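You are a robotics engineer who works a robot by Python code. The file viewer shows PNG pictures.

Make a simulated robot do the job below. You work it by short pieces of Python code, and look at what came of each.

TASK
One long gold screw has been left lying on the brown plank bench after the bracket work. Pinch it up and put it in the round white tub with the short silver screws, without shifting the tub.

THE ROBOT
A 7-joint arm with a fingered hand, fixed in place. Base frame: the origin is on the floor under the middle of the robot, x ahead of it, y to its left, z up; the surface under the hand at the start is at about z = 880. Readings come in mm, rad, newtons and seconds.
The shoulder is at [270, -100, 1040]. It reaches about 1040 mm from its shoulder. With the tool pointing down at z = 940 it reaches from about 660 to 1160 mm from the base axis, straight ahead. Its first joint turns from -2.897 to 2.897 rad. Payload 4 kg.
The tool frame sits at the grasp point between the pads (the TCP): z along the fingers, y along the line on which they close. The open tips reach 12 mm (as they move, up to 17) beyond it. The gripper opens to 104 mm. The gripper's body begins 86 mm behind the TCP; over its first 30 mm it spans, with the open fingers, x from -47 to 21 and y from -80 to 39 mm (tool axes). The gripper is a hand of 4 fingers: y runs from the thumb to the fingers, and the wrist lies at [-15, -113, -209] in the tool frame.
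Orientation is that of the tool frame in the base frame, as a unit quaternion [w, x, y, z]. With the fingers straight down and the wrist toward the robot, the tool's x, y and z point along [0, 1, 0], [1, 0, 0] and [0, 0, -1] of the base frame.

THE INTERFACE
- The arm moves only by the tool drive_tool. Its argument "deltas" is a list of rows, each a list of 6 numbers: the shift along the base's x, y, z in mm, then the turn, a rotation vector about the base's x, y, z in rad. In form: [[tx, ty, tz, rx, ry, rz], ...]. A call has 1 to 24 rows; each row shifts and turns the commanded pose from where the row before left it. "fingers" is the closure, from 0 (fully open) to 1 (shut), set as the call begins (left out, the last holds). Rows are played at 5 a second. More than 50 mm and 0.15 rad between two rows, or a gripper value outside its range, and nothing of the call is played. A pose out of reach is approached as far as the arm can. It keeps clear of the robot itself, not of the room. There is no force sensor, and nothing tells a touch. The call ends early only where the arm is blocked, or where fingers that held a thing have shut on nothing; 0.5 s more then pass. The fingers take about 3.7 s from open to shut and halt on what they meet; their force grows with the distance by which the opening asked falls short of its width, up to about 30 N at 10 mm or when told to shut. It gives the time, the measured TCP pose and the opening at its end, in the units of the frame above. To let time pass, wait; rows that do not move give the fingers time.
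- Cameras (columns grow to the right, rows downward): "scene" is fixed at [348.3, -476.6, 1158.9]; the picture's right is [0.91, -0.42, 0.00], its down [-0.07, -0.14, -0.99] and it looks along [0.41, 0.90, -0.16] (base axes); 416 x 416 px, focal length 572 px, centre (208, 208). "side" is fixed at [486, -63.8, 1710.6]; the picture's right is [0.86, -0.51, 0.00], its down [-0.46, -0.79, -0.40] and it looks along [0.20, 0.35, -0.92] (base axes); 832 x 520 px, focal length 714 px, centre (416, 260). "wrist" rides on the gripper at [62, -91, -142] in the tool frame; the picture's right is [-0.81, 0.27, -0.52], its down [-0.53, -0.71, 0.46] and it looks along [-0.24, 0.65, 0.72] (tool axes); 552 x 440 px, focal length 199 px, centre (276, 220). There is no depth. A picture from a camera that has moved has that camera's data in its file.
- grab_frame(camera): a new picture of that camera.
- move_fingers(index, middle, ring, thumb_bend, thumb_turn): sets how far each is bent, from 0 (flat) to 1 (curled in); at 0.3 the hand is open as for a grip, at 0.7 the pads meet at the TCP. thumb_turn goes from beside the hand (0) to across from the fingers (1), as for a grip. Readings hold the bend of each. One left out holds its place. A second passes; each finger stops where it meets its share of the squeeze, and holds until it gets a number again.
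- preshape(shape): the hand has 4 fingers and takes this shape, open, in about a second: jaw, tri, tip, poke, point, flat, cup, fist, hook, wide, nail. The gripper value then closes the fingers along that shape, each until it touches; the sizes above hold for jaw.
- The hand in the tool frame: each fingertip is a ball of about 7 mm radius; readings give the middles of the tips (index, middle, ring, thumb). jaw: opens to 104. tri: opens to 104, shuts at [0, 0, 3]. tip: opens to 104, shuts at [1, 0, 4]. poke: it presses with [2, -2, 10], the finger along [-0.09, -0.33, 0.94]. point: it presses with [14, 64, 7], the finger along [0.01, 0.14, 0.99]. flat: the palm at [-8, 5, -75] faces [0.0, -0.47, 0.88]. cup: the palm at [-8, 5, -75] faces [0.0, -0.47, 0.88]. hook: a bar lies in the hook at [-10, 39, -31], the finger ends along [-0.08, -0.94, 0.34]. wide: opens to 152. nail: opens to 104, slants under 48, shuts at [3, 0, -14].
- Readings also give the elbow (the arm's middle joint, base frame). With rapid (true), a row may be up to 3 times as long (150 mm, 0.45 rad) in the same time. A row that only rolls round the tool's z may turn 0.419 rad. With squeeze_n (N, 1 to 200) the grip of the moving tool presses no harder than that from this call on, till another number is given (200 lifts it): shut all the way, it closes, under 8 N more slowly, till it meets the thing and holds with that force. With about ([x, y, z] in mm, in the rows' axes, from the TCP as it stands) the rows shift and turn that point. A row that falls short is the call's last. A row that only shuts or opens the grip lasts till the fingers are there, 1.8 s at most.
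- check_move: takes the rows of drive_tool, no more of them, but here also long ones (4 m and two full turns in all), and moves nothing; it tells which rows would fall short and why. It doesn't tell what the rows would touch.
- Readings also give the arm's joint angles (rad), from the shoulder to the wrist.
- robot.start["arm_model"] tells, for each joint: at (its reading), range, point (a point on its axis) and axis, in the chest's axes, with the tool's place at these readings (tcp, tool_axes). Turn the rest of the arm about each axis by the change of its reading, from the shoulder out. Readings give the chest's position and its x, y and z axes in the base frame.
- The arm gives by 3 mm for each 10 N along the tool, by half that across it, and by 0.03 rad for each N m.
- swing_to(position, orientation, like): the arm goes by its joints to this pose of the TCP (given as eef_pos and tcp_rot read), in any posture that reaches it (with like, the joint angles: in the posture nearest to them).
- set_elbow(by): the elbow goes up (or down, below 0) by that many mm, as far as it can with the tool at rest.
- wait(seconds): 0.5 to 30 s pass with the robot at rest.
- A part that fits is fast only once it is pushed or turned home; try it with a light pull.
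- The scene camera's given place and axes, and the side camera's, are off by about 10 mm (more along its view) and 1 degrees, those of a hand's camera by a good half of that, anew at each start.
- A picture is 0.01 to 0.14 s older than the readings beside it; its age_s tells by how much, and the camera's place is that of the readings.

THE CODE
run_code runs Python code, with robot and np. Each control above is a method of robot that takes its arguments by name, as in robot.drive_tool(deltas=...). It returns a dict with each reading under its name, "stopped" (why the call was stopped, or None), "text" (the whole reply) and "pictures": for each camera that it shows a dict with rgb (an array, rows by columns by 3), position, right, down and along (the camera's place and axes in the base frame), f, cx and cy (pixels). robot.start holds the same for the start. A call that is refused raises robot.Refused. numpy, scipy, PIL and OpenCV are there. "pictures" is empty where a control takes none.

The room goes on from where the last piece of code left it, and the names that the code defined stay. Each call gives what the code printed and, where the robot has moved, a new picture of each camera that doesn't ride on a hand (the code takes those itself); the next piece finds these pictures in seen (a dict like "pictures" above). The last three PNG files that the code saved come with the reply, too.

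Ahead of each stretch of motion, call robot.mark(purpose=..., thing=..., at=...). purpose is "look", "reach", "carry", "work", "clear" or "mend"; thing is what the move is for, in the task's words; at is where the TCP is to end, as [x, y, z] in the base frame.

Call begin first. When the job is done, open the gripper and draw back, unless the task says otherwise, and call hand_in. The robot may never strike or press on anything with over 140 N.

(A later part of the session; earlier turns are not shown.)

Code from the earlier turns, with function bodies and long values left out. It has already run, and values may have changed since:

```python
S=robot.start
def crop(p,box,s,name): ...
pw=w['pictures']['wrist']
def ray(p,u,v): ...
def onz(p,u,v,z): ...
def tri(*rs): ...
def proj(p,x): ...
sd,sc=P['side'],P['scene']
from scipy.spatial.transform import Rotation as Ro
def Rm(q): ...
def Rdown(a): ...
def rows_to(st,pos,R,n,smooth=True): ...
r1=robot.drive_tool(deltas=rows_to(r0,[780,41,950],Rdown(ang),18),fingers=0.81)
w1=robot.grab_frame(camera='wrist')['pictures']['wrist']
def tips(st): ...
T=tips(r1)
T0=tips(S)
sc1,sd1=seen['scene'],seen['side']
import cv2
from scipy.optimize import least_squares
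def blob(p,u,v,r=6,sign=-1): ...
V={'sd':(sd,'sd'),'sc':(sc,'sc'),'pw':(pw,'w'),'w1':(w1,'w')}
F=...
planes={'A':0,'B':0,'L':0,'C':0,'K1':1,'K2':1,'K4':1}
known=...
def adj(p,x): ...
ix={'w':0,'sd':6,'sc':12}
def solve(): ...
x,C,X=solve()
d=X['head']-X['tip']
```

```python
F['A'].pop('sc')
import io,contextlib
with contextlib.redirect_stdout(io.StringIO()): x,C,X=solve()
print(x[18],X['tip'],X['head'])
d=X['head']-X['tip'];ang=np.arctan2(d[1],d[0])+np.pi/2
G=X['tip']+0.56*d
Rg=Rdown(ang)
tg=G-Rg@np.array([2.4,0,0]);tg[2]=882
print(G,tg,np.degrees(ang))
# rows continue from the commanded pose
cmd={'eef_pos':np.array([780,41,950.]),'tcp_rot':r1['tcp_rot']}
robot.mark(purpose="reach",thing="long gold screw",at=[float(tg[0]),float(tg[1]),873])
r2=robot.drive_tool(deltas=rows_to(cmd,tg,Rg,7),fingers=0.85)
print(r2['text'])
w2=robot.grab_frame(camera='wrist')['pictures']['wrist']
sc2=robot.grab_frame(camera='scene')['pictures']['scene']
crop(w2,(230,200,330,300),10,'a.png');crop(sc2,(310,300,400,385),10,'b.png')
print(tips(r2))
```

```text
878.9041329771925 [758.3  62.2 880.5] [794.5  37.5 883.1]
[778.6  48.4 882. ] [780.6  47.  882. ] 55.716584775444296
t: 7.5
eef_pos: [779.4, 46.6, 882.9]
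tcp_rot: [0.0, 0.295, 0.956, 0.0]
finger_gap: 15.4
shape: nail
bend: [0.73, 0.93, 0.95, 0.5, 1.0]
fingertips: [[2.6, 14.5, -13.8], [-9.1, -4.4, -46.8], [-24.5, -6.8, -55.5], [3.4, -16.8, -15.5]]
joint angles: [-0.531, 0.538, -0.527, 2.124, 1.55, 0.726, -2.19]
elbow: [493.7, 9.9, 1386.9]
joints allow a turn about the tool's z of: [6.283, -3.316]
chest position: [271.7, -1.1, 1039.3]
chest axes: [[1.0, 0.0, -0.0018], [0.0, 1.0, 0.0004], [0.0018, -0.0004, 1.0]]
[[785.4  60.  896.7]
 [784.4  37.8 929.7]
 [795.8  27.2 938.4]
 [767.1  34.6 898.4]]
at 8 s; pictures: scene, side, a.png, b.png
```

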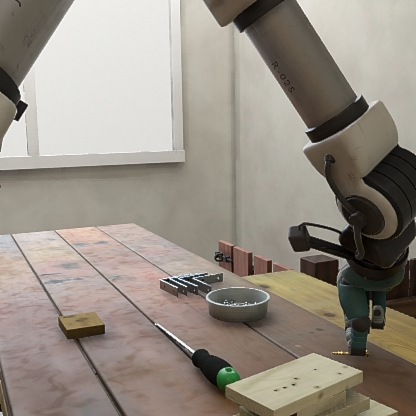

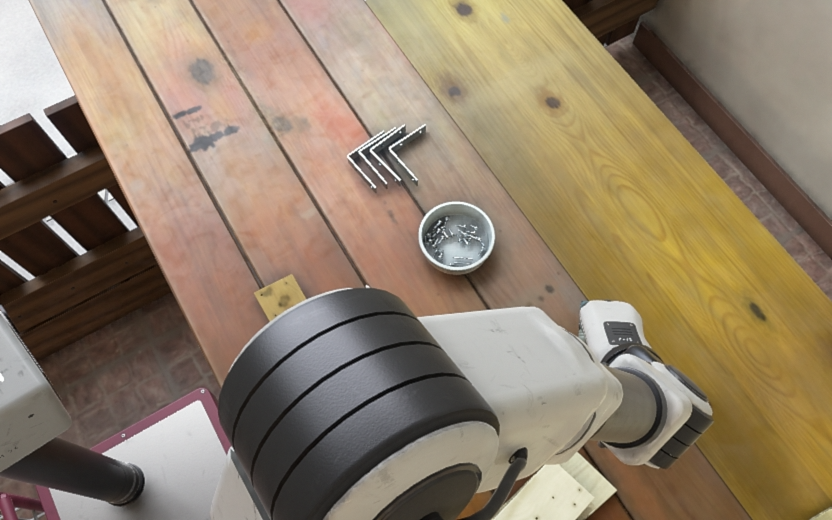

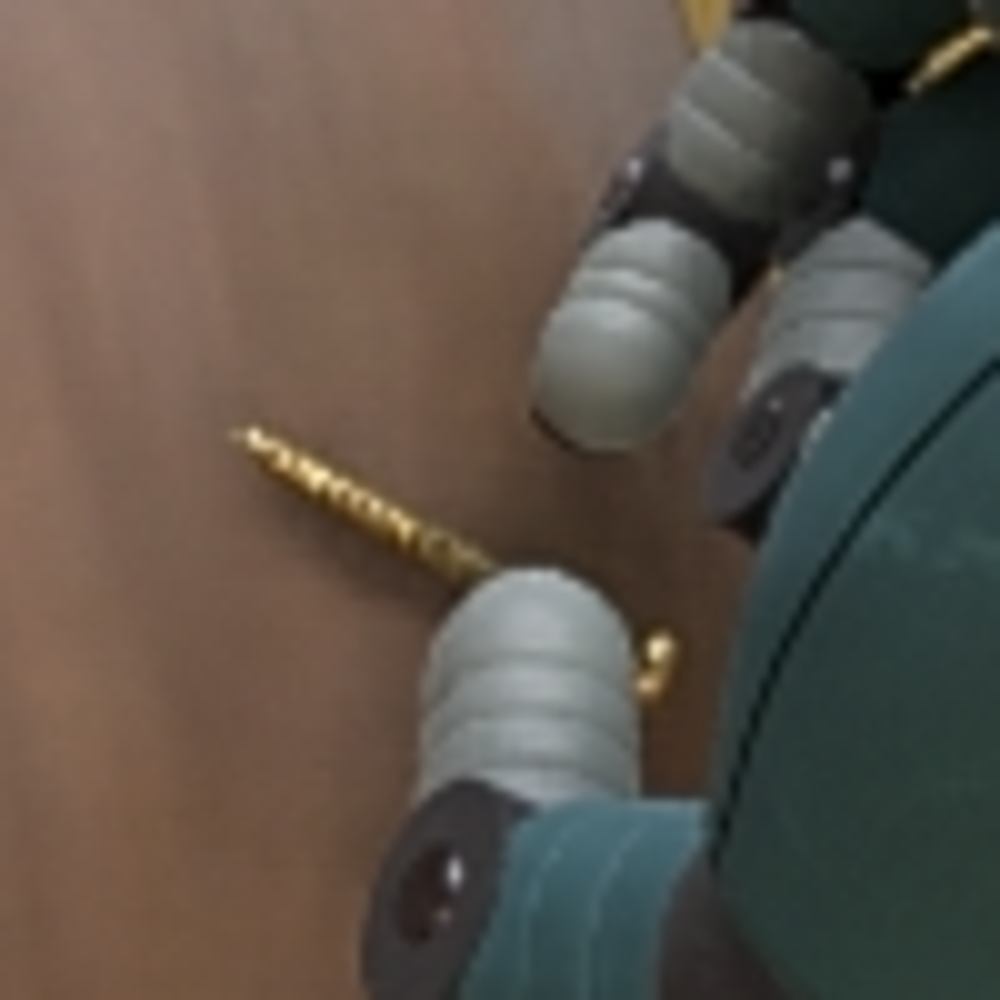

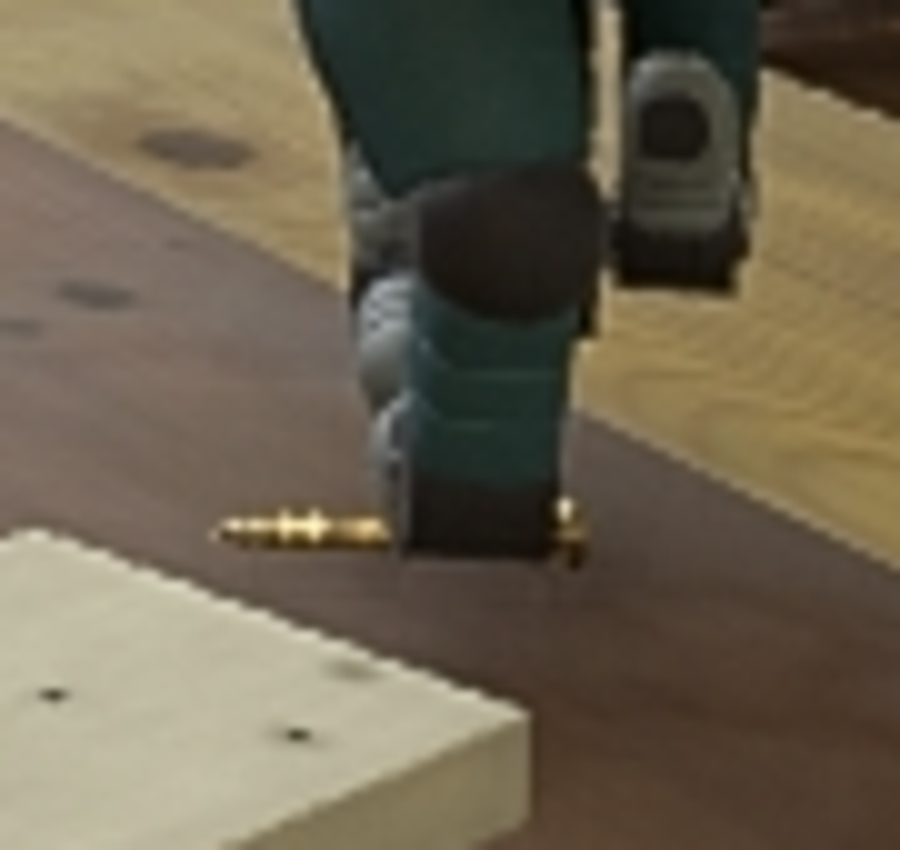

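```python
V['w2']=(w2,'w');T2=tips(r2)
cw2=adj(w2,x[:6])
for k,r,s in [('A',6,-1),('B',4,-1),('L',7,1),('K1',5,-1),('K2',5,-1),('C',7,-1)]:
    uv=proj(cw2,X[k]);b=blob(w2,*uv,r,s);print(k,uv,np.array(b)-uv)
    if np.linalg.norm(b-uv)<3:F[k]['w2']=b
F['A']['sc']=(310+9.7,300+29.5)
F['tip']['w2']=(230+22.7,200+43.0);F['head']['w2']=(230+66.0,200+66.8)
known+=[('w2',T2[0],(230+61.2,200+37.3),.8),('w2',T2[3],(230+53.0,200+67.2),.8)]
x,C,X=solve()
R2=Rm(r2['tcp_rot'])
for k in ('tip','head'): print(k,R2.T@(X[k]-r2['eef_pos']))
print('tub',tri(ray(C['sd'],456.7,235.5),ray(C['sc'],238,297)))
```

```text
A [271.6 178.4] [-1.4 -0.2]
B [260.  180.3] [-1.5 -0.2]
L [225.  201.3] [-2.  -0.3]
K1 [275.2  71.1] [-0.9 -0.2]
K2 [300.2 127.5] [-1.  -0.2]
C [73.3 67. ] [-2.6 -0.5]
cost 28.197785792813683 z [877.3 776.7] [1.4 2.4]
w [-2.7 -1.   3. ] [-0.7 -0.3  0.1]
sd [ 3.4 -3.8 -3.4] [ 0.2 -0.4  0.7]
sc [ 2.1  1.5 -9.4] [ 0.7 -0.4  1.1]
A [796.  139.8 877.3] [1.  0.9 1.4] {'w1': array([-0.4, -0.1]), 'sd': array([ 0. , -0.1]), 'pw': array([0.4, 0.1]), 'w2': array([ 0.5, -0.1]), 'sc': array([-0.1,  0.3])}
B [779.7 134.4 877.2] [1.  0.8 1.5] {'w1': array([-0.6, -0.2]), 'sd': array([0.1, 0.1]), 'pw': array([ 0. , -0.1]), 'w2': array([0.4, 0. ])}
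L [737.1 104.  877.2] [0.9 0.8 1.5] {'w1': array([-0.6, -0. ]), 'sd': array([-0.1,  0. ]), 'w2': array([0.6, 0.1])}
K1 [1004.   658.2  776.8] [2.1 2.7 2.4] {'w1': array([-0.1,  0.2]), 'sd': array([-0.2,  0.1]), 'pw': array([-0.2,  0. ]), 'w2': array([0.6, 0.1])}
K2 [1020.5  422.1  776.7] [1.7 2.  2.4] {'w1': array([-0.1, -0. ]), 'sd': array([-0.3,  0.1]), 'pw': array([ 0., -0.]), 'w2': array([0.6, 0. ])}
K4 [914.8 -77.6 776.8] [2.  1.  2.5] {'w1': array([ 0. , -0.1]), 'sd': array([0. , 0.1])}
C [627.  218.1 877.6] [0.8 1.  1.3] {'w1': array([-1.5, -0. ]), 'sd': array([ 0.1, -0.4]), 'pw': array([-0. , -0.1]), 'w2': array([0.5, 0.3])}
hole [775.8 420.5 887. ] [1.1 1.9 2.1] {'w1': array([0. , 0.1]), 'sd': array([ 0.1, -0. ]), 'sc': array([-0.3, -0.1])}
brc [668.9 433.3 894.9] [1.  1.8 1.8] {'w1': array([-0.4,  0.4]), 'sd': array([ 0. , -0.2]), 'sc': array([ 0.1, -0.4])}
tip [757.9  62.7 878.7] [1.  0.7 1.5] {'w1': array([-0.9, -0.6]), 'sd': array([0. , 0.2]), 'sc': array([-0.2,  0.1]), 'w2': array([1. , 0.3])}
head [794.5  37.6 881.4] [1.2 0.6 1.5] {'w1': array([-0.6, -0.1]), 'sd': array([ 0.1, -0. ]), 'sc': array([ 0.5, -0.2]), 'w2': array([-0. , -0.1])}
w1 [-1.2 -2.3]
w1 [-0.2 -0.1]
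pw [1.3 0.2]
pw [2.  0.1]
pw [1.3 1.1]
pw [ 3.4 -1.7]
sd [-0.5  1.9]
sd [ 0.2 -1.2]
sc [ 0.5 -0.3]
sc [-0.3  0.4]
sc [-0.8  0.8]
sc [-0.7  0.6]
w2 [0.2 0.3]
w2 [-0.6  1. ]
tip [26.8  1.2  4.2]
head [-17.5   1.1   1.5]
tub (array([728.7, 253.5, 903.1]), [0.12328829944986947, 0.12328829944957063])
at 8 s; pictures: none, as the robot has not moved
```

```python
sh=Rg[:,1]*1.6
r3=robot.drive_tool(deltas=[[sh[0]*.6,sh[1]*.6,-5,0,0,0],[sh[0]*.4,sh[1]*.4,-5,0,0,0],[0,0,-2.5,0,0,0]])
print(r3['text']);print(tips(r3))
w3=robot.grab_frame(camera='wrist')['pictures']['wrist']
sc3=robot.grab_frame(camera='scene')['pictures']['scene']
crop(w3,(230,200,330,300),10,'a.png');crop(sc3,(310,300,400,385),10,'b.png')
```

```text
t: 8.3
eef_pos: [780.3, 49.5, 872.6]
tcp_rot: [0.0, 0.295, 0.956, 0.001]
finger_gap: 15.9
shape: nail
bend: [0.73, 0.93, 0.95, 0.5, 1.0]
fingertips: [[2.6, 14.5, -13.8], [-9.1, -4.4, -46.8], [-24.5, -6.8, -55.5], [3.4, -16.8, -15.5]]
joint angles: [-0.522, 0.56, -0.515, 2.126, 1.587, 0.726, -2.225]
elbow: [500.3, 7.9, 1383.0]
joints allow a turn about the tool's z of: [6.283, -3.316]
chest position: [271.6, -1.1, 1039.4]
chest axes: [[1.0, 0.0, -0.0017], [0.0, 1.0, 0.0004], [0.0017, -0.0004, 1.0]]
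[[786.3  62.9 886.4]
 [785.3  40.6 919.4]
 [796.7  30.  928.1]
 [768.   37.5 888.1]]
at 8 s; pictures: scene, side, a.png, b.png
```

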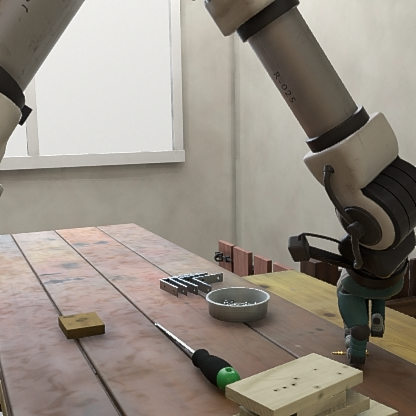

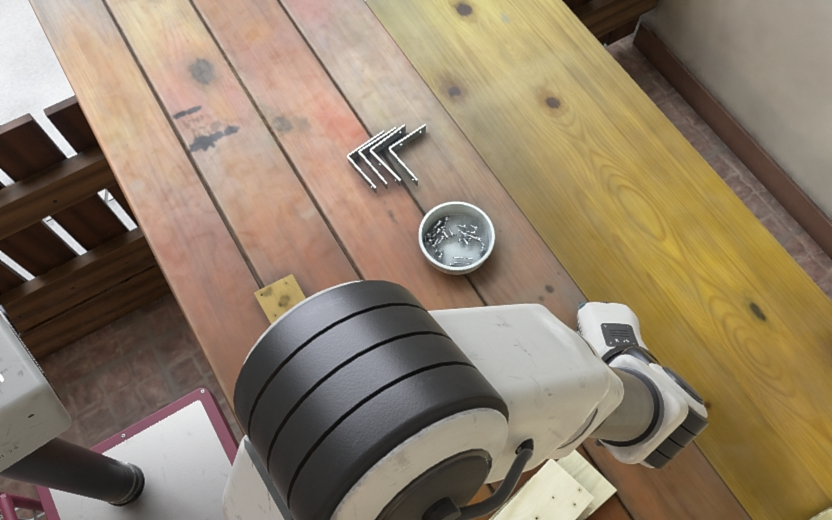

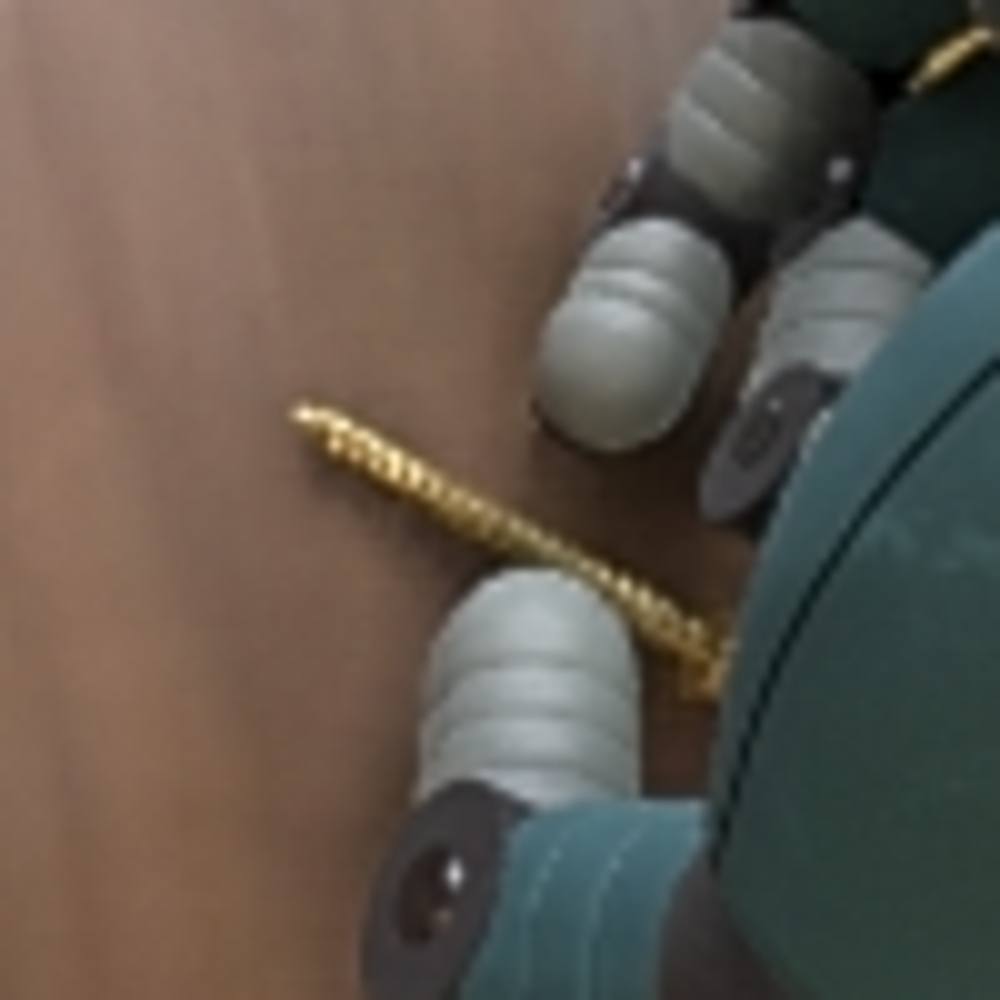

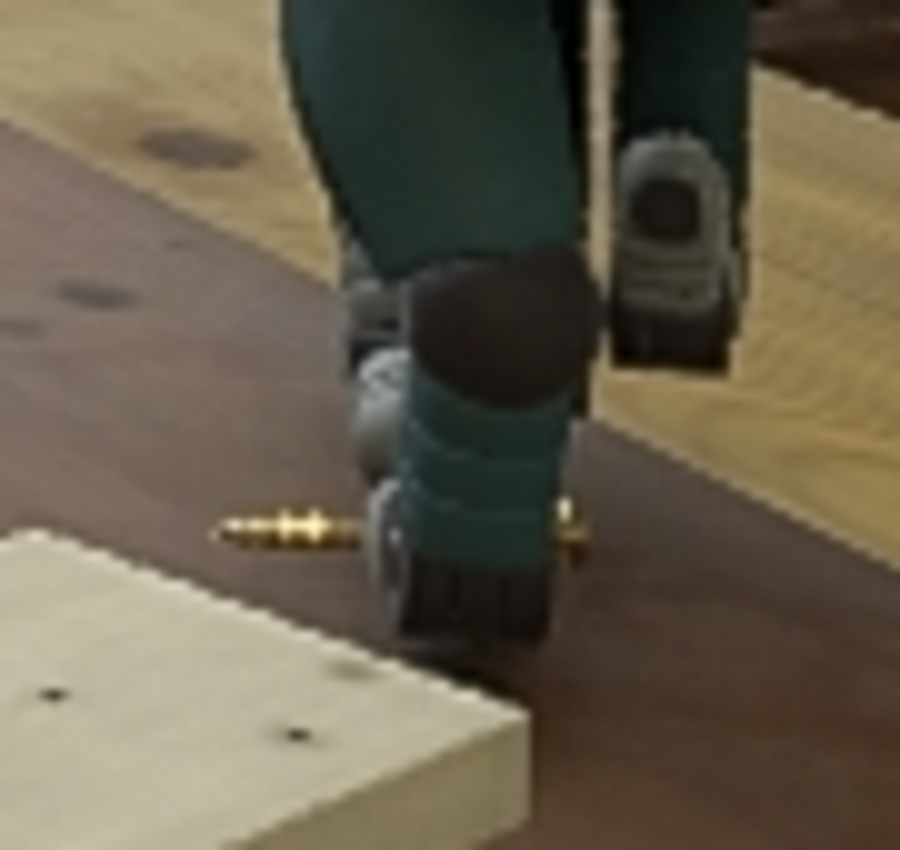

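```python
w3b=robot.grab_frame(camera='wrist');print(w3b['text']);w3b=w3b['pictures']['wrist']
print(w1['position']-r1['eef_pos'],w2['position']-r2['eef_pos'],w3['position']-r3['eef_pos'],w3b['position']-r3['eef_pos'])
print('cmd',tg+sh+[0,0,-12.5])
V['w3']=(w3b,'w');cw3=adj(w3b,x[:6])
for k,r,s in [('A',6,-1),('B',4,-1),('L',7,1),('K1',5,-1),('K2',5,-1),('C',7,-1)]:
    uv=proj(cw3,X[k]);b=blob(w3b,*uv,r,s);print(k,uv,np.array(b)-uv)
print(proj(cw3,X['tip']))
crop(w3b,(230,200,330,300),10,'a.png')
```

```text
taken
[-101.   -40.2  143.8] [-101.7  -39.   143.6] [-101.2  -40.3  143.6] [-101.2  -40.3  143.6]
cmd [781.5  48.3 869.5]
A [274.4 173.9] [ 0.3 -0.3]
B [262.4 175.7] [ 0.5 -0.5]
L [226.1 196.9] [ 0.4 -0.7]
K1 [275.9  68.4] [-0.1 -0.4]
K2 [301.7 124.9] [-0.2 -0.2]
C [64.8 54.7] [ 0.4 -1.6]
[258.  241.1]
at 8 s; pictures: a.png
```

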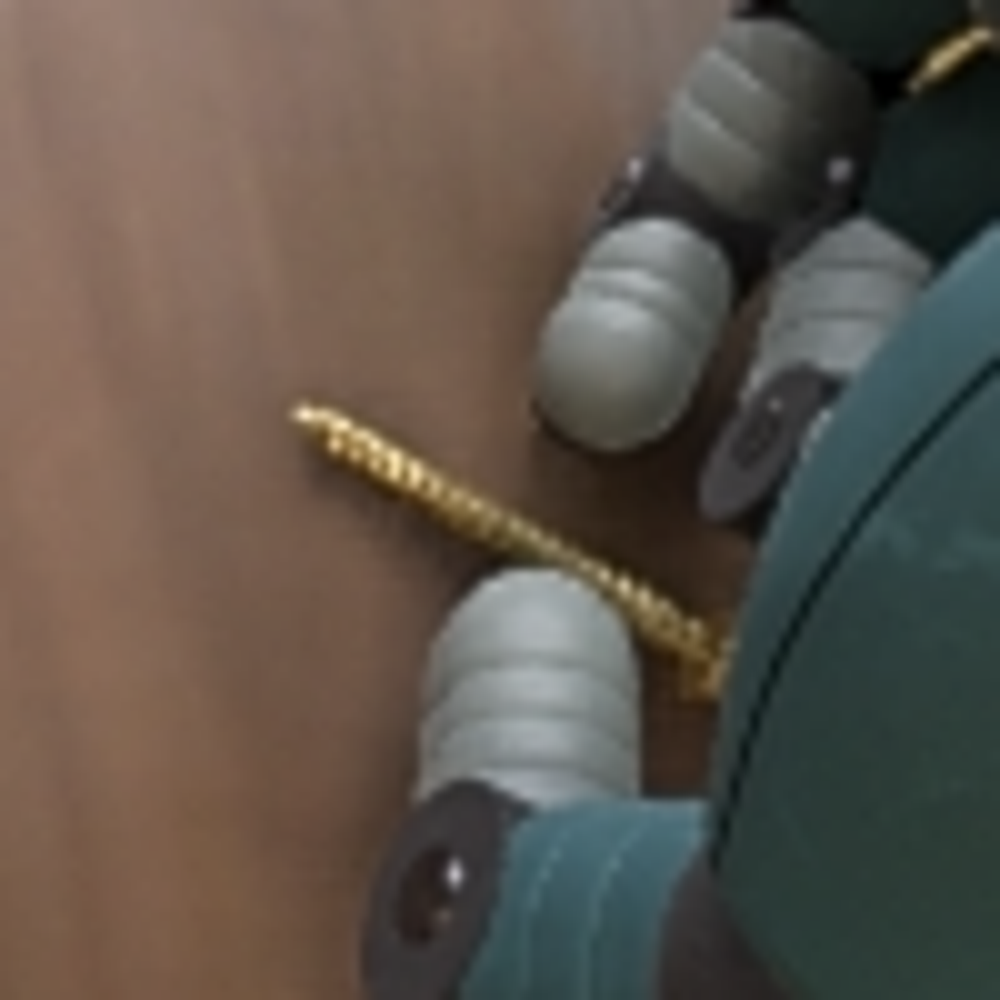

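```python
r4=robot.drive_tool(deltas=[[0,0,0,0,0,0]],fingers=1.0,squeeze_n=5)
print(r4['text']);print(tips(r4))
w4=robot.grab_frame(camera='wrist')['pictures']['wrist']
sc4=robot.grab_frame(camera='scene')['pictures']['scene']
crop(w4,(230,200,330,300),10,'a.png');crop(sc4,(310,300,400,385),10,'b.png')
```

```text
t: 9.8
eef_pos: [779.8, 49.1, 873.2]
tcp_rot: [0.0, 0.295, 0.956, 0.001]
finger_gap: 2.8
shape: nail
bend: [0.76, 0.95, 0.98, 1.0, 1.0]
fingertips: [[4.3, 5.5, -14.9], [-8.8, -4.1, -50.9], [-24.7, -6.8, -59.4], [3.2, -10.1, -17.6]]
joint angles: [-0.522, 0.562, -0.513, 2.126, 1.588, 0.726, -2.227]
elbow: [500.3, 7.9, 1383.0]
joints allow a turn about the tool's z of: [6.283, -3.316]
chest position: [271.6, -1.1, 1039.4]
chest axes: [[1.0, 0.0, -0.0017], [0.0, 1.0, 0.0004], [0.0017, -0.0004, 1.0]]
[[779.3  56.  888.1]
 [784.7  40.7 924.1]
 [796.3  29.5 932.6]
 [771.5  42.5 890.8]]
at 10 s; pictures: scene, side, a.png, b.png
```

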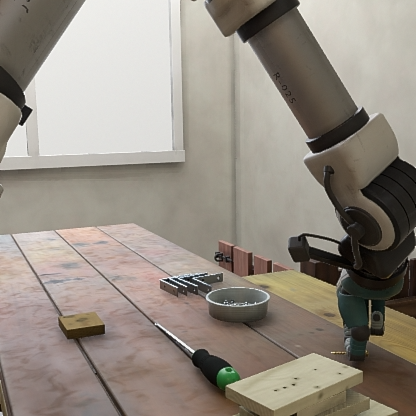

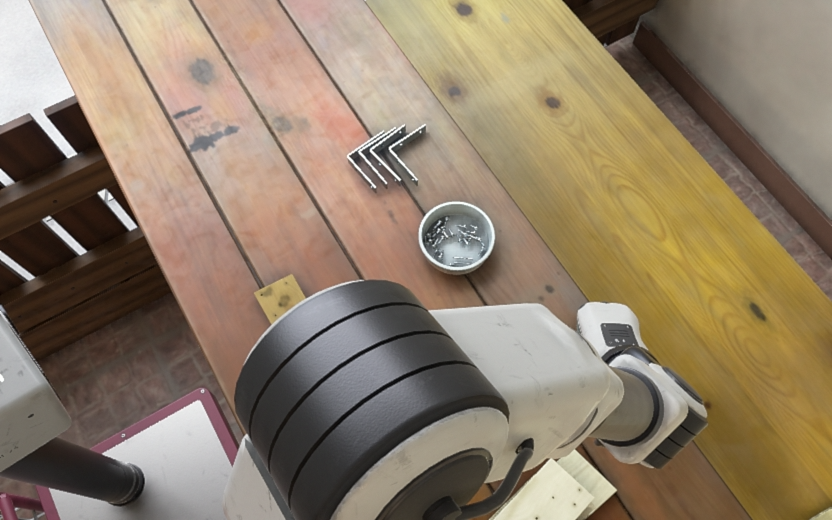

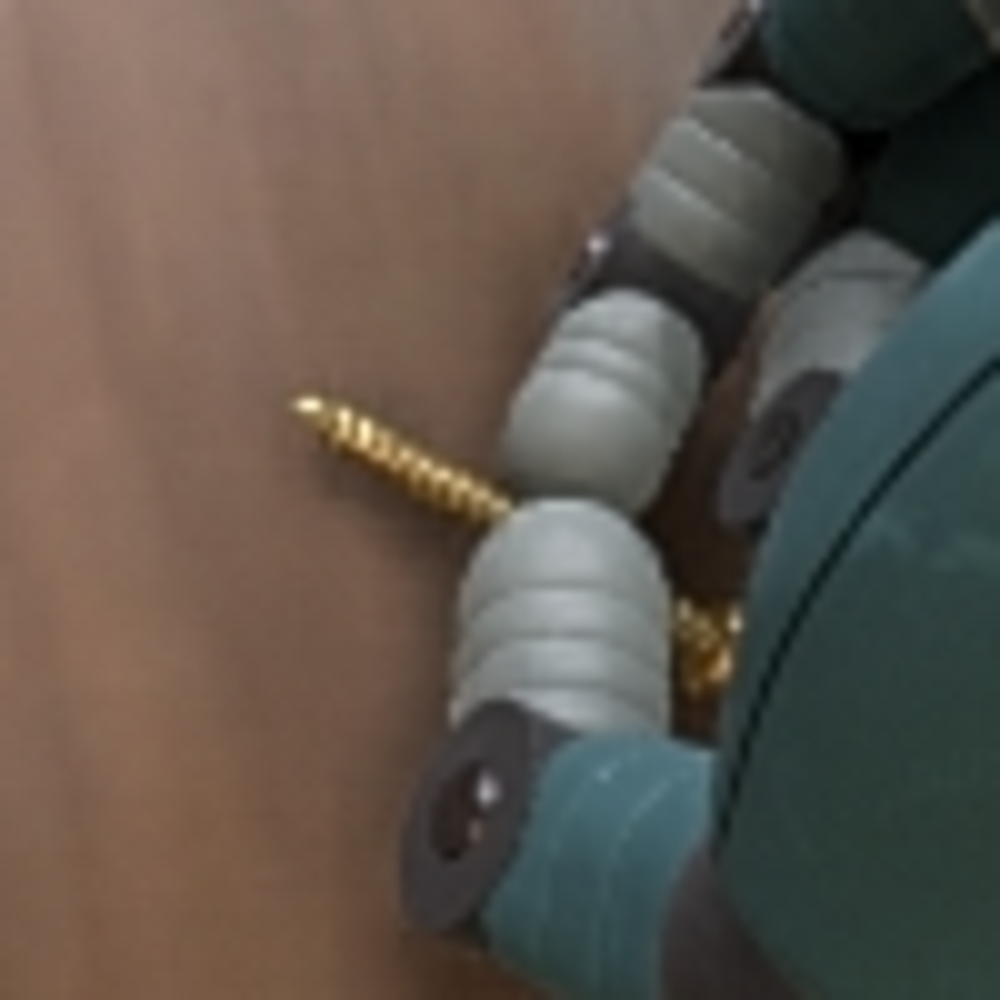

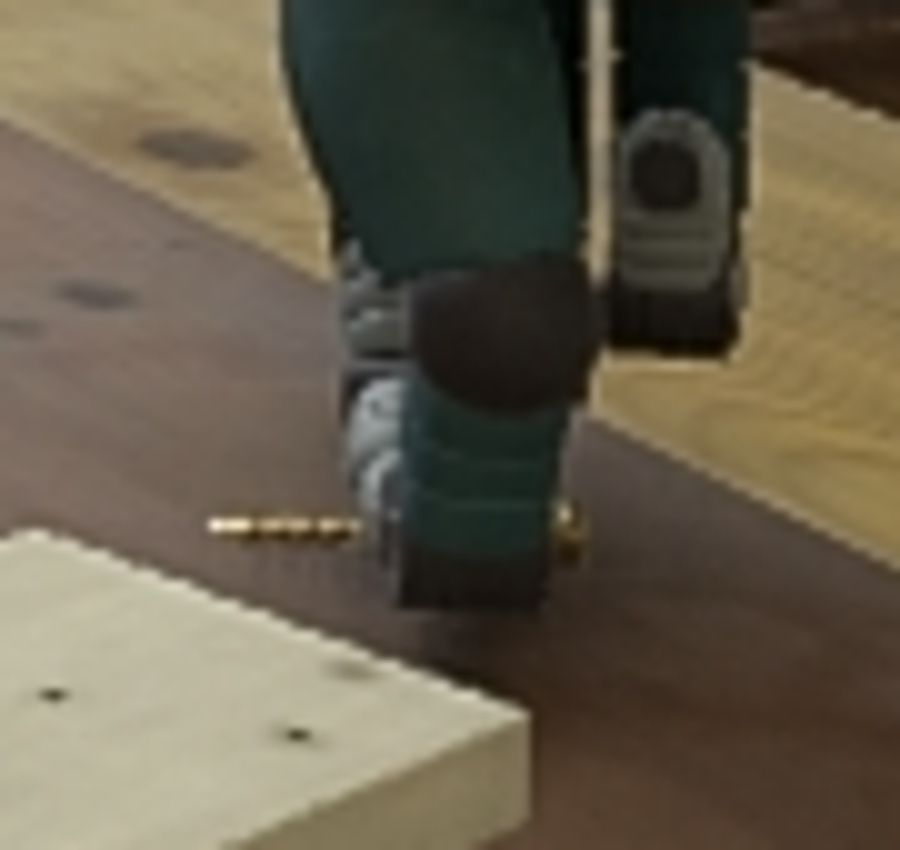

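```python
robot.mark(purpose="carry",thing="long gold screw",at=[732,253,890])
r5=robot.drive_tool(deltas=[[0,0,8,0,0,0]]*4)
print(r5['text']);print(tips(r5))
w5=robot.grab_frame(camera='wrist')['pictures']['wrist']
sc5=robot.grab_frame(camera='scene')['pictures']['scene']
crop(w5,(230,200,330,300),10,'a.png');crop(sc5,(310,300,400,385),10,'b.png')
```

```text
t: 11.1
eef_pos: [780.1, 47.3, 903.8]
tcp_rot: [0.0, 0.295, 0.956, 0.001]
finger_gap: 0.0
shape: nail
bend: [0.76, 0.99, 1.0, 0.5, 1.0]
fingertips: [[3.5, 6.0, -14.0], [-8.6, -2.8, -57.7], [-25.1, -6.5, -64.7], [2.2, -9.6, -15.1]]
joint angles: [-0.538, 0.499, -0.534, 2.115, 1.484, 0.719, -2.121]
elbow: [478.1, 0.9, 1398.0]
joints allow a turn about the tool's z of: [6.283, -3.316]
chest position: [271.6, -1.2, 1039.3]
chest axes: [[1.0, 0.0, -0.0017], [0.0, 1.0, 0.0004], [0.0017, -0.0004, 1.0]]
[[780.6  54.2 917.8]
 [785.6  40.  961.5]
 [797.1  27.7 968.5]
 [772.9  40.6 918.9]]
at 11 s; pictures: scene, side, a.png, b.png
```

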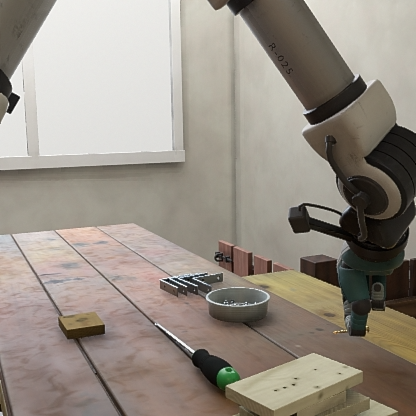

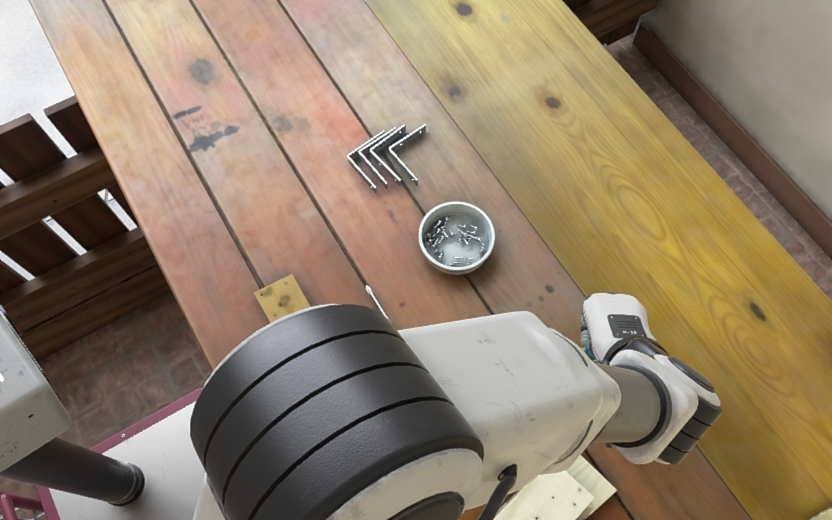

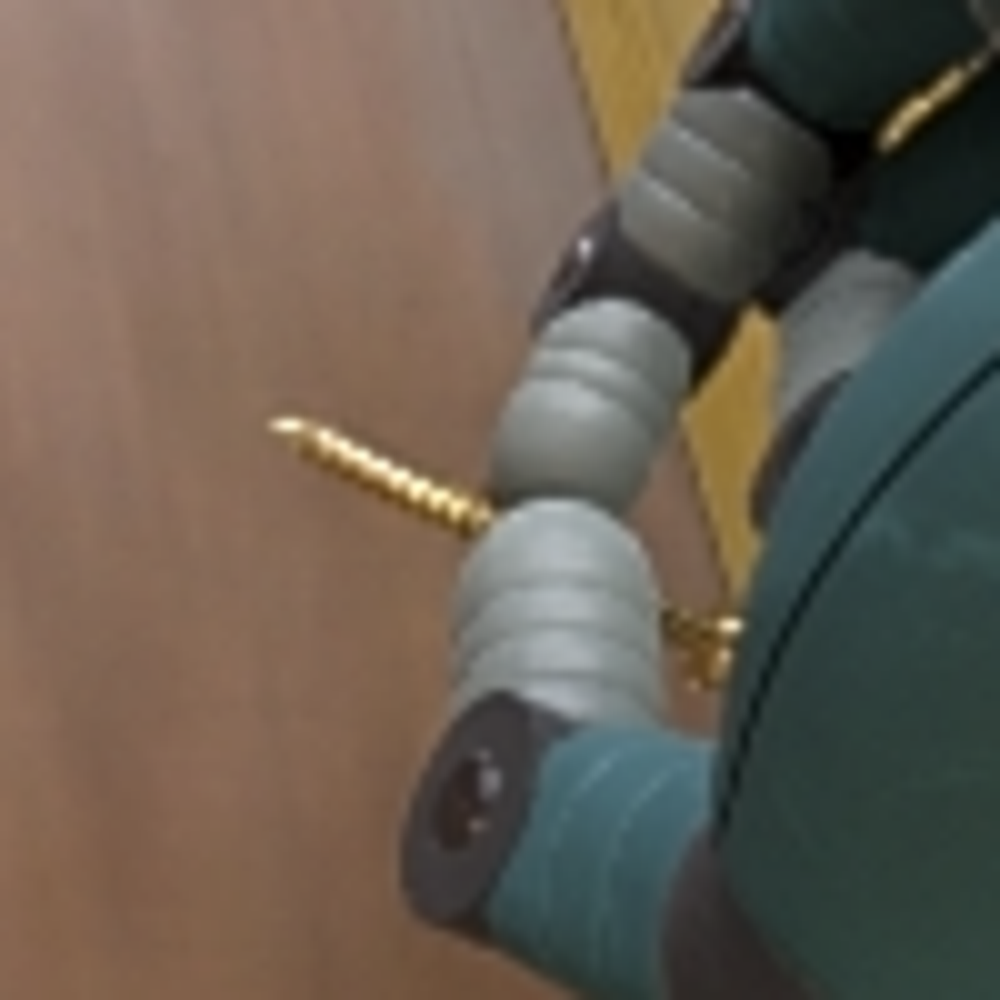

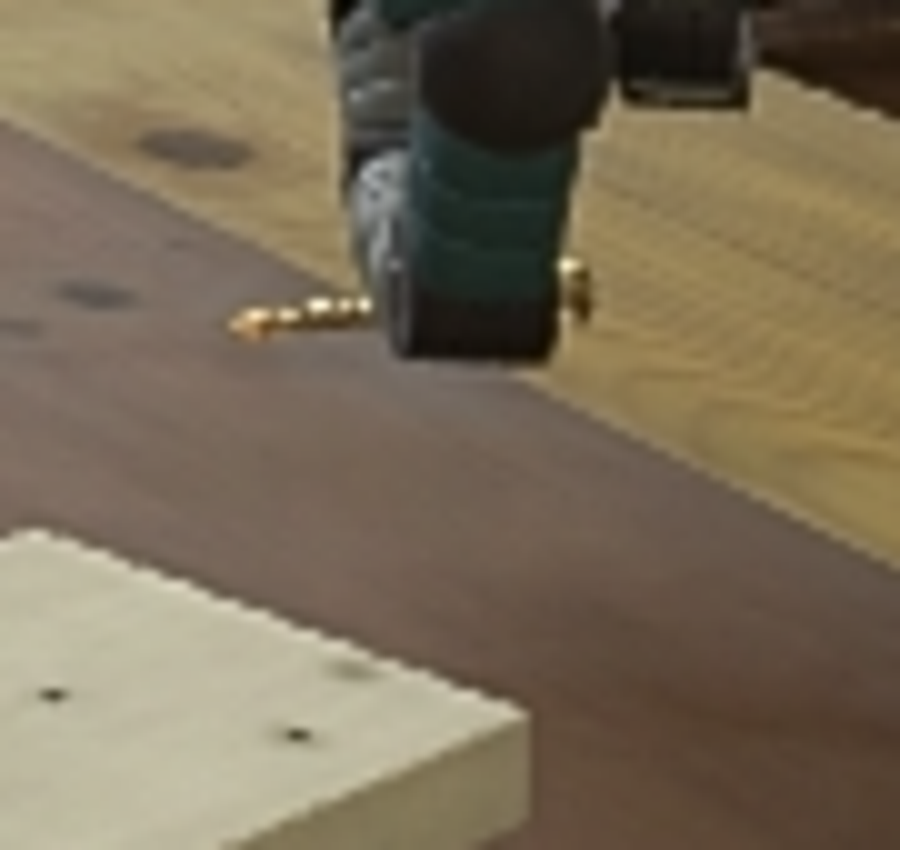

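```python
R3=Rm(r3['tcp_rot']);R5=Rm(r5['tcp_rot']);cw5=adj(w5,x[:6])
def tl(st,p): return Rm(st['tcp_rot']).T@(p-np.array(st['eef_pos']))
p,e=tri(ray(cw3,273.3,289.5),ray(C['sc'],348.8,355.8));print('thumb knuckle open',tl(r3,p),e)
p,e=tri(ray(cw5,276.6,280.2),ray(C['sc'],349.5,328.2));print('thumb knuckle shut',tl(r5,p),e)
p,e=tri(ray(cw3,292.5,218.5),ray(C['sc'],345,335));print('index knuckle open',tl(r3,p),e)
def onx(c,st,u,v,xx):
    o,d=ray(c,u,v);o=tl(st,o);d=Rm(st['tcp_rot']).T@d;return o+d*(xx-o[0])/d[0]
print(onx(cw3,r3,292.5,218.5,10),onx(cw5,r5,287.6,226.8,10.5))
p,e=tri(ray(cw5,256.8,242.5),ray(C['sc'],332.5,332.7));print('screw tip',tl(r5,p),e)
p,e=tri(ray(cw5,303,265),ray(C['sc'],368.7,328.8));print('screw head',tl(r5,p),e)
for u,v in [(443,625),(826,625),(634,456),(634,803),(462,625),(808,625)]:
    q=onz(C['sd'],330+u/5,110+v/5,903.3);print(q,np.linalg.norm(q[:2]-[728.7,253.5]))
crop(w5,(0,0,552,440),2,'a.png')
```

```text
thumb knuckle open [  6.9 -37.2 -19.2] [0.5857272182031101, 0.5857272182031201]
thumb knuckle shut [  7.4 -31.3 -19.9] [0.5358451366277048, 0.5358451366276801]
index knuckle open [  7.8  29.5 -18.6] [0.36835714799306335, 0.3683571479931479]
[ 10.   25.4 -22.7] [ 10.5  17.2 -17.9]
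screw tip [25.8 -2.2 -2.5] [0.023171794417719015, 0.023171794417622005]
screw head [-17.1  -2.5  -9.7] [0.43100708712420743, 0.4310070871242349]
[687.8 279.1 903.3] 48.25070575615214
[770.4 228.9 903.3] 48.4346489855363
[754.9 295.1 903.3] 49.13927839589635
[702.9 212.7 903.3] 48.250699089216276
[691.9 276.6 903.3] 43.44866778569746
[766.6 231.3 903.3] 43.897717542530025
at 11 s; pictures: a.png
```

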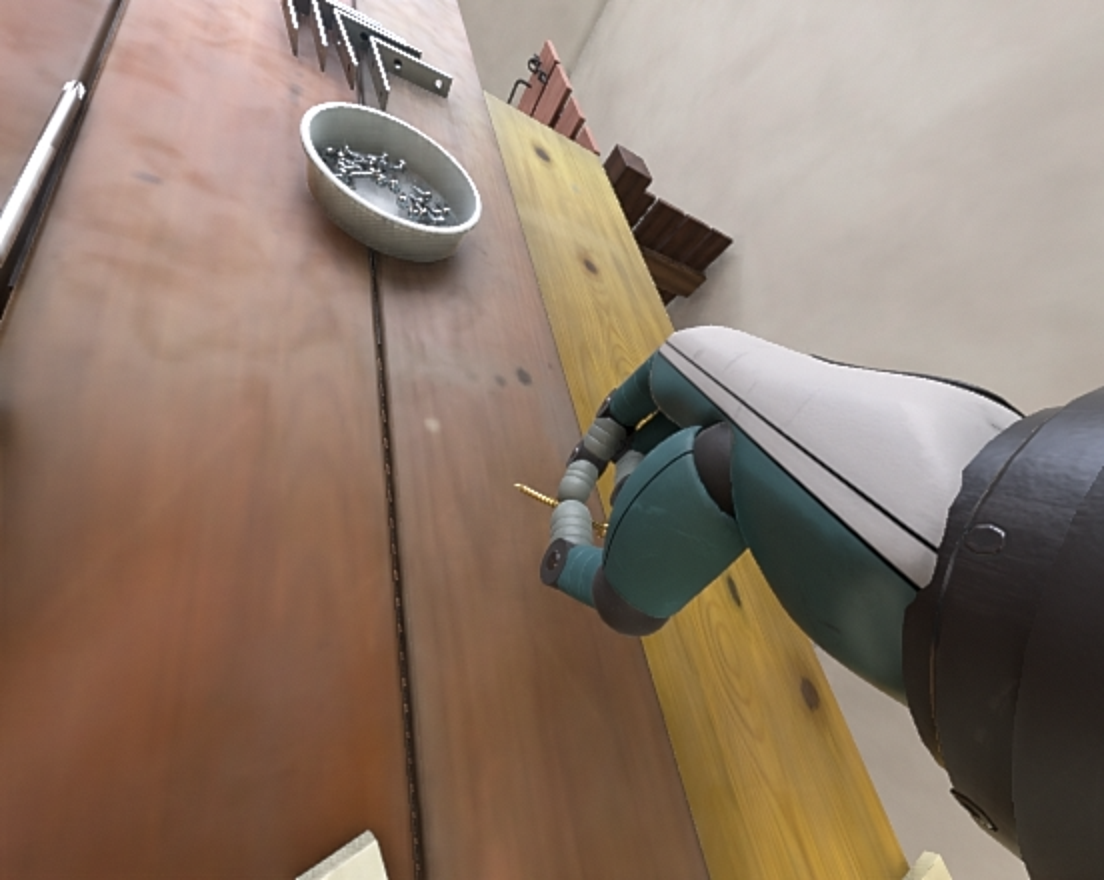

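```python
tub=np.array([729.0,253.9,903.3])
goal=tub-Rg@np.array([2,-6.5,0]);goal[2]=891
c0=tg+sh+np.array([0,0,-12.5+32])
c1=goal+np.array([1.1,0.4,-1.2])
n=15;k=np.arange(n+1)
sm=lambda t:(1-np.cos(np.pi*np.clip(t,0,1)))/2
path=c0+np.outer(sm(k/11),c1-c0)
path[:,2]=c0[2]+(928-c0[2])*np.sin(np.pi/2*np.clip(k/5,0,1))+(c1[2]-928)*sm((k-8)/7)
rows=[list(map(float,r))+[0,0,0] for r in np.diff(path,axis=0)]
print(path)
ck=robot.check_move(deltas=rows)['text'];print(ck)
if ck.startswith('every row'):
    robot.mark(purpose="carry",thing="long gold screw",at=[float(v) for v in goal])
    r6=robot.drive_tool(deltas=rows)
    print(r6['text']);print(tl(r6,tub))
    w6=robot.grab_frame(camera='wrist')['pictures']['wrist']
    sc6=robot.grab_frame(camera='scene')['pictures']['scene']
    sd6=robot.grab_frame(camera='side')['pictures']['side']
    crop(w6,(210,180,360,330),7,'a.png');crop(sc6,(190,245,290,335),10,'b.png');crop(sd6,(400,180,520,300),8,'c.png')
```

```text
[[781.5  48.3 901.5]
 [780.6  52.6 909.7]
 [777.8  65.  917.1]
 [773.5  84.6 922.9]
 [768.  109.8 926.7]
 [761.7 138.5 928. ]
 [755.2 168.4 928. ]
 [748.9 197.1 928. ]
 [743.4 222.3 928. ]
 [739.1 241.9 926.1]
 [736.3 254.3 920.8]
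 [735.4 258.5 913.2]
 [735.4 258.5 904.6]
 [735.4 258.5 897. ]
 [735.4 258.5 891.7]
 [735.4 258.5 889.8]]
every row is in reach
fingertips at the last pose, as now bent (base frame): [[734.0, 265.0, 905.0], [740.0, 251.0, 948.0], [752.0, 239.0, 955.0], [727.0, 253.0, 906.0]]
t: 14.5
eef_pos: [733.2, 257.9, 891.3]
tcp_rot: [0.0, 0.295, 0.956, 0.0]
finger_gap: 0.0
shape: nail
bend: [0.76, 0.99, 1.0, 0.5, 1.0]
fingertips: [[3.5, 6.0, -14.0], [-8.6, -2.8, -57.7], [-25.1, -6.5, -64.7], [2.2, -9.6, -15.1]]
joint angles: [-0.89, 0.539, -0.412, 2.042, 1.672, 0.429, -1.915]
elbow: [439.3, 83.4, 1383.6]
joints allow a turn about the tool's z of: [0.873, -3.491]
chest position: [271.6, -0.6, 1039.4]
chest axes: [[1.0, 0.0, -0.0017], [0.0, 1.0, -0.0001], [0.0017, 0.0001, 1.0]]
[  1.2  -5.7 -12. ]
at 15 s; pictures: scene, side, a.png, b.png, c.png
```

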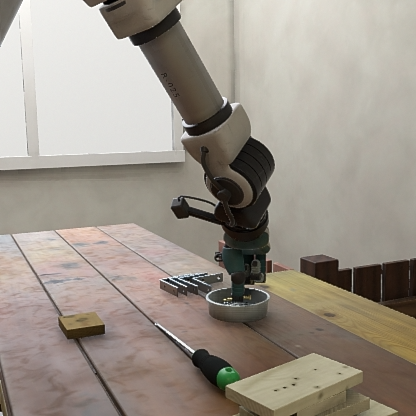

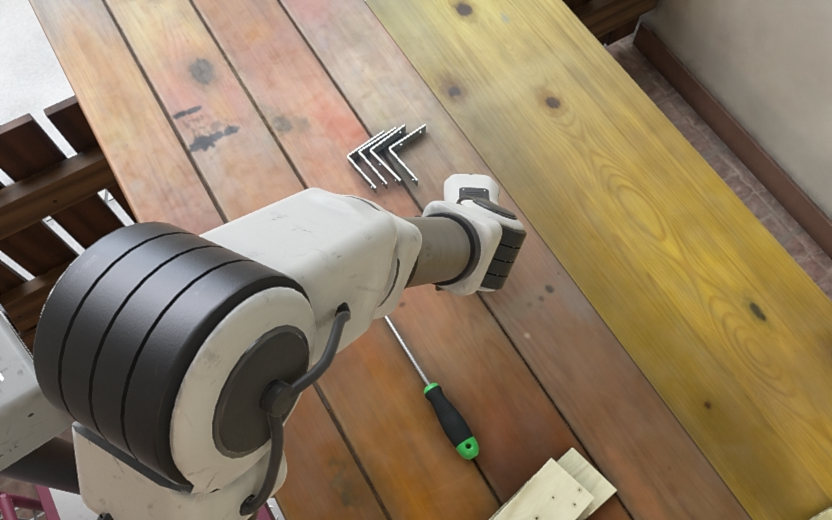

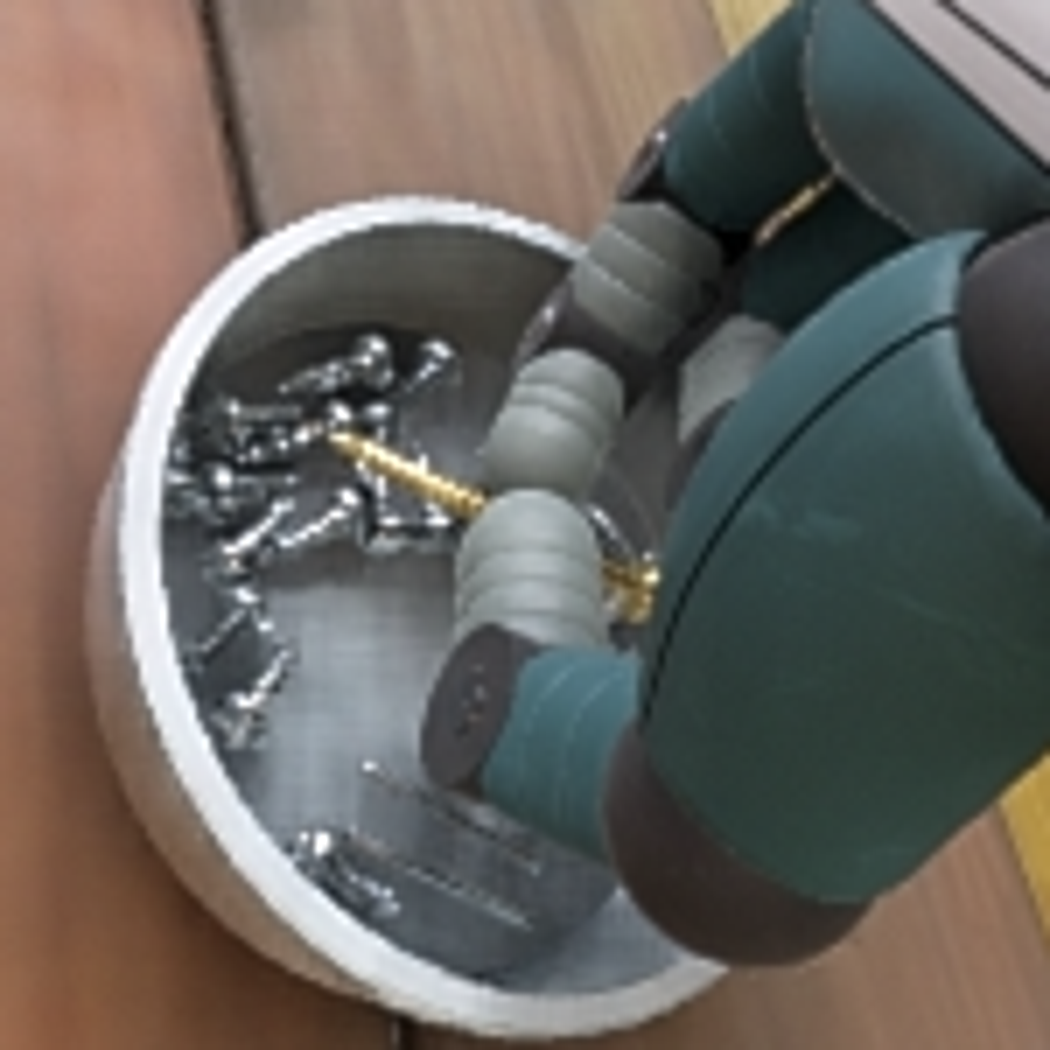

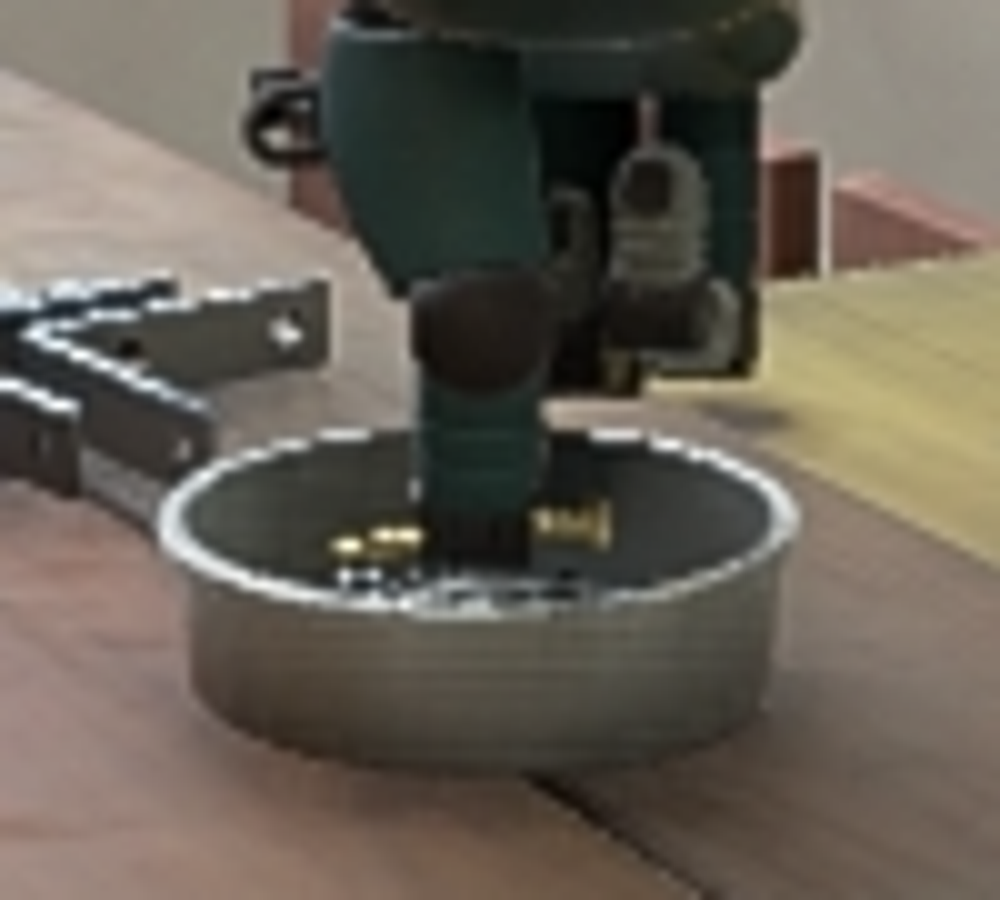

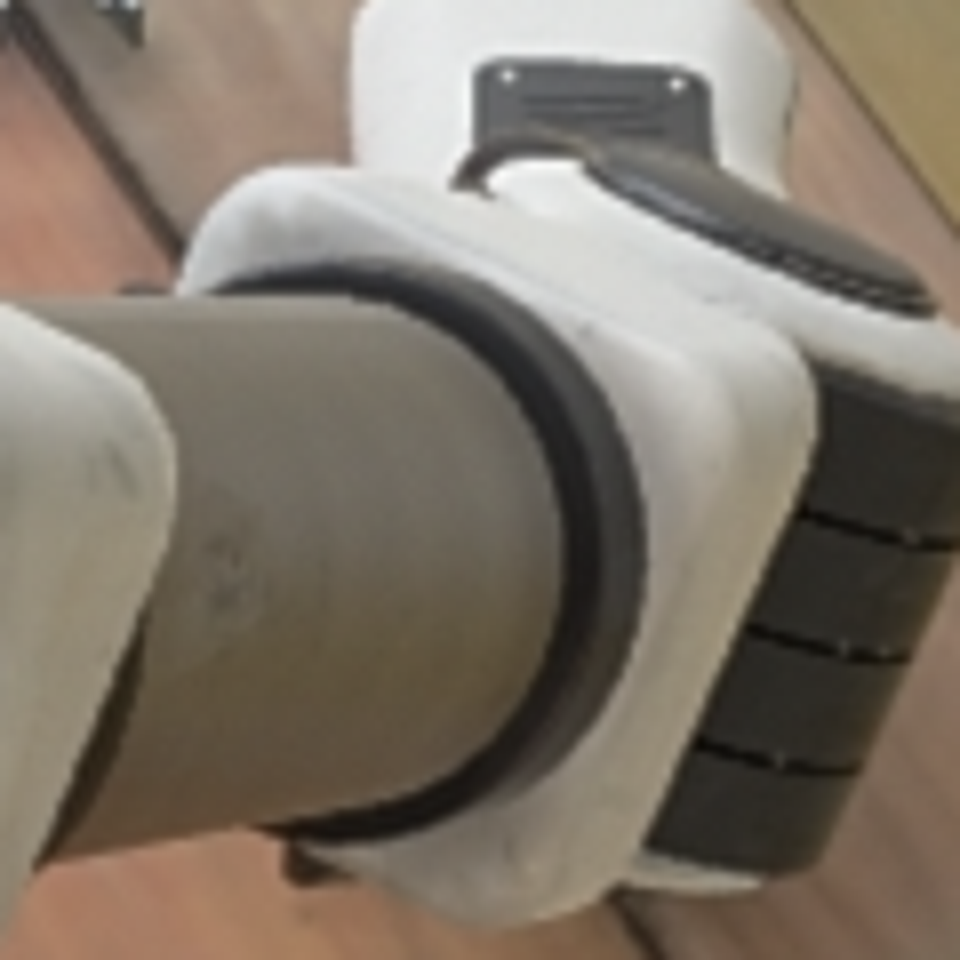

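```python
robot.mark(purpose="clear",thing="long gold screw",at=[733,258,891])
r7=robot.drive_tool(deltas=[[0,0,0,0,0,0]],fingers=0.86)
print(r7['text'])
w7=robot.grab_frame(camera='wrist')['pictures']['wrist']
sc7=robot.grab_frame(camera='scene')['pictures']['scene']
crop(w7,(210,180,360,330),7,'a.png');crop(sc7,(190,245,290,335),10,'b.png')
```

```text
t: 15.7
eef_pos: [733.2, 257.8, 891.5]
tcp_rot: [0.0, 0.295, 0.956, 0.0]
finger_gap: 14.6
shape: nail
bend: [0.73, 0.93, 0.96, 0.5, 1.0]
fingertips: [[3.2, 15.0, -12.6], [-9.7, -4.1, -48.2], [-23.6, -7.8, -56.0], [2.1, -15.1, -15.5]]
joint angles: [-0.89, 0.539, -0.412, 2.042, 1.672, 0.429, -1.915]
elbow: [438.5, 83.2, 1384.3]
joints allow a turn about the tool's z of: [0.873, -3.491]
chest position: [271.6, -0.6, 1039.4]
chest axes: [[1.0, 0.0, -0.0017], [0.0, 1.0, -0.0001], [0.0017, 0.0001, 1.0]]
at 16 s; pictures: scene, side, a.png, b.png
```

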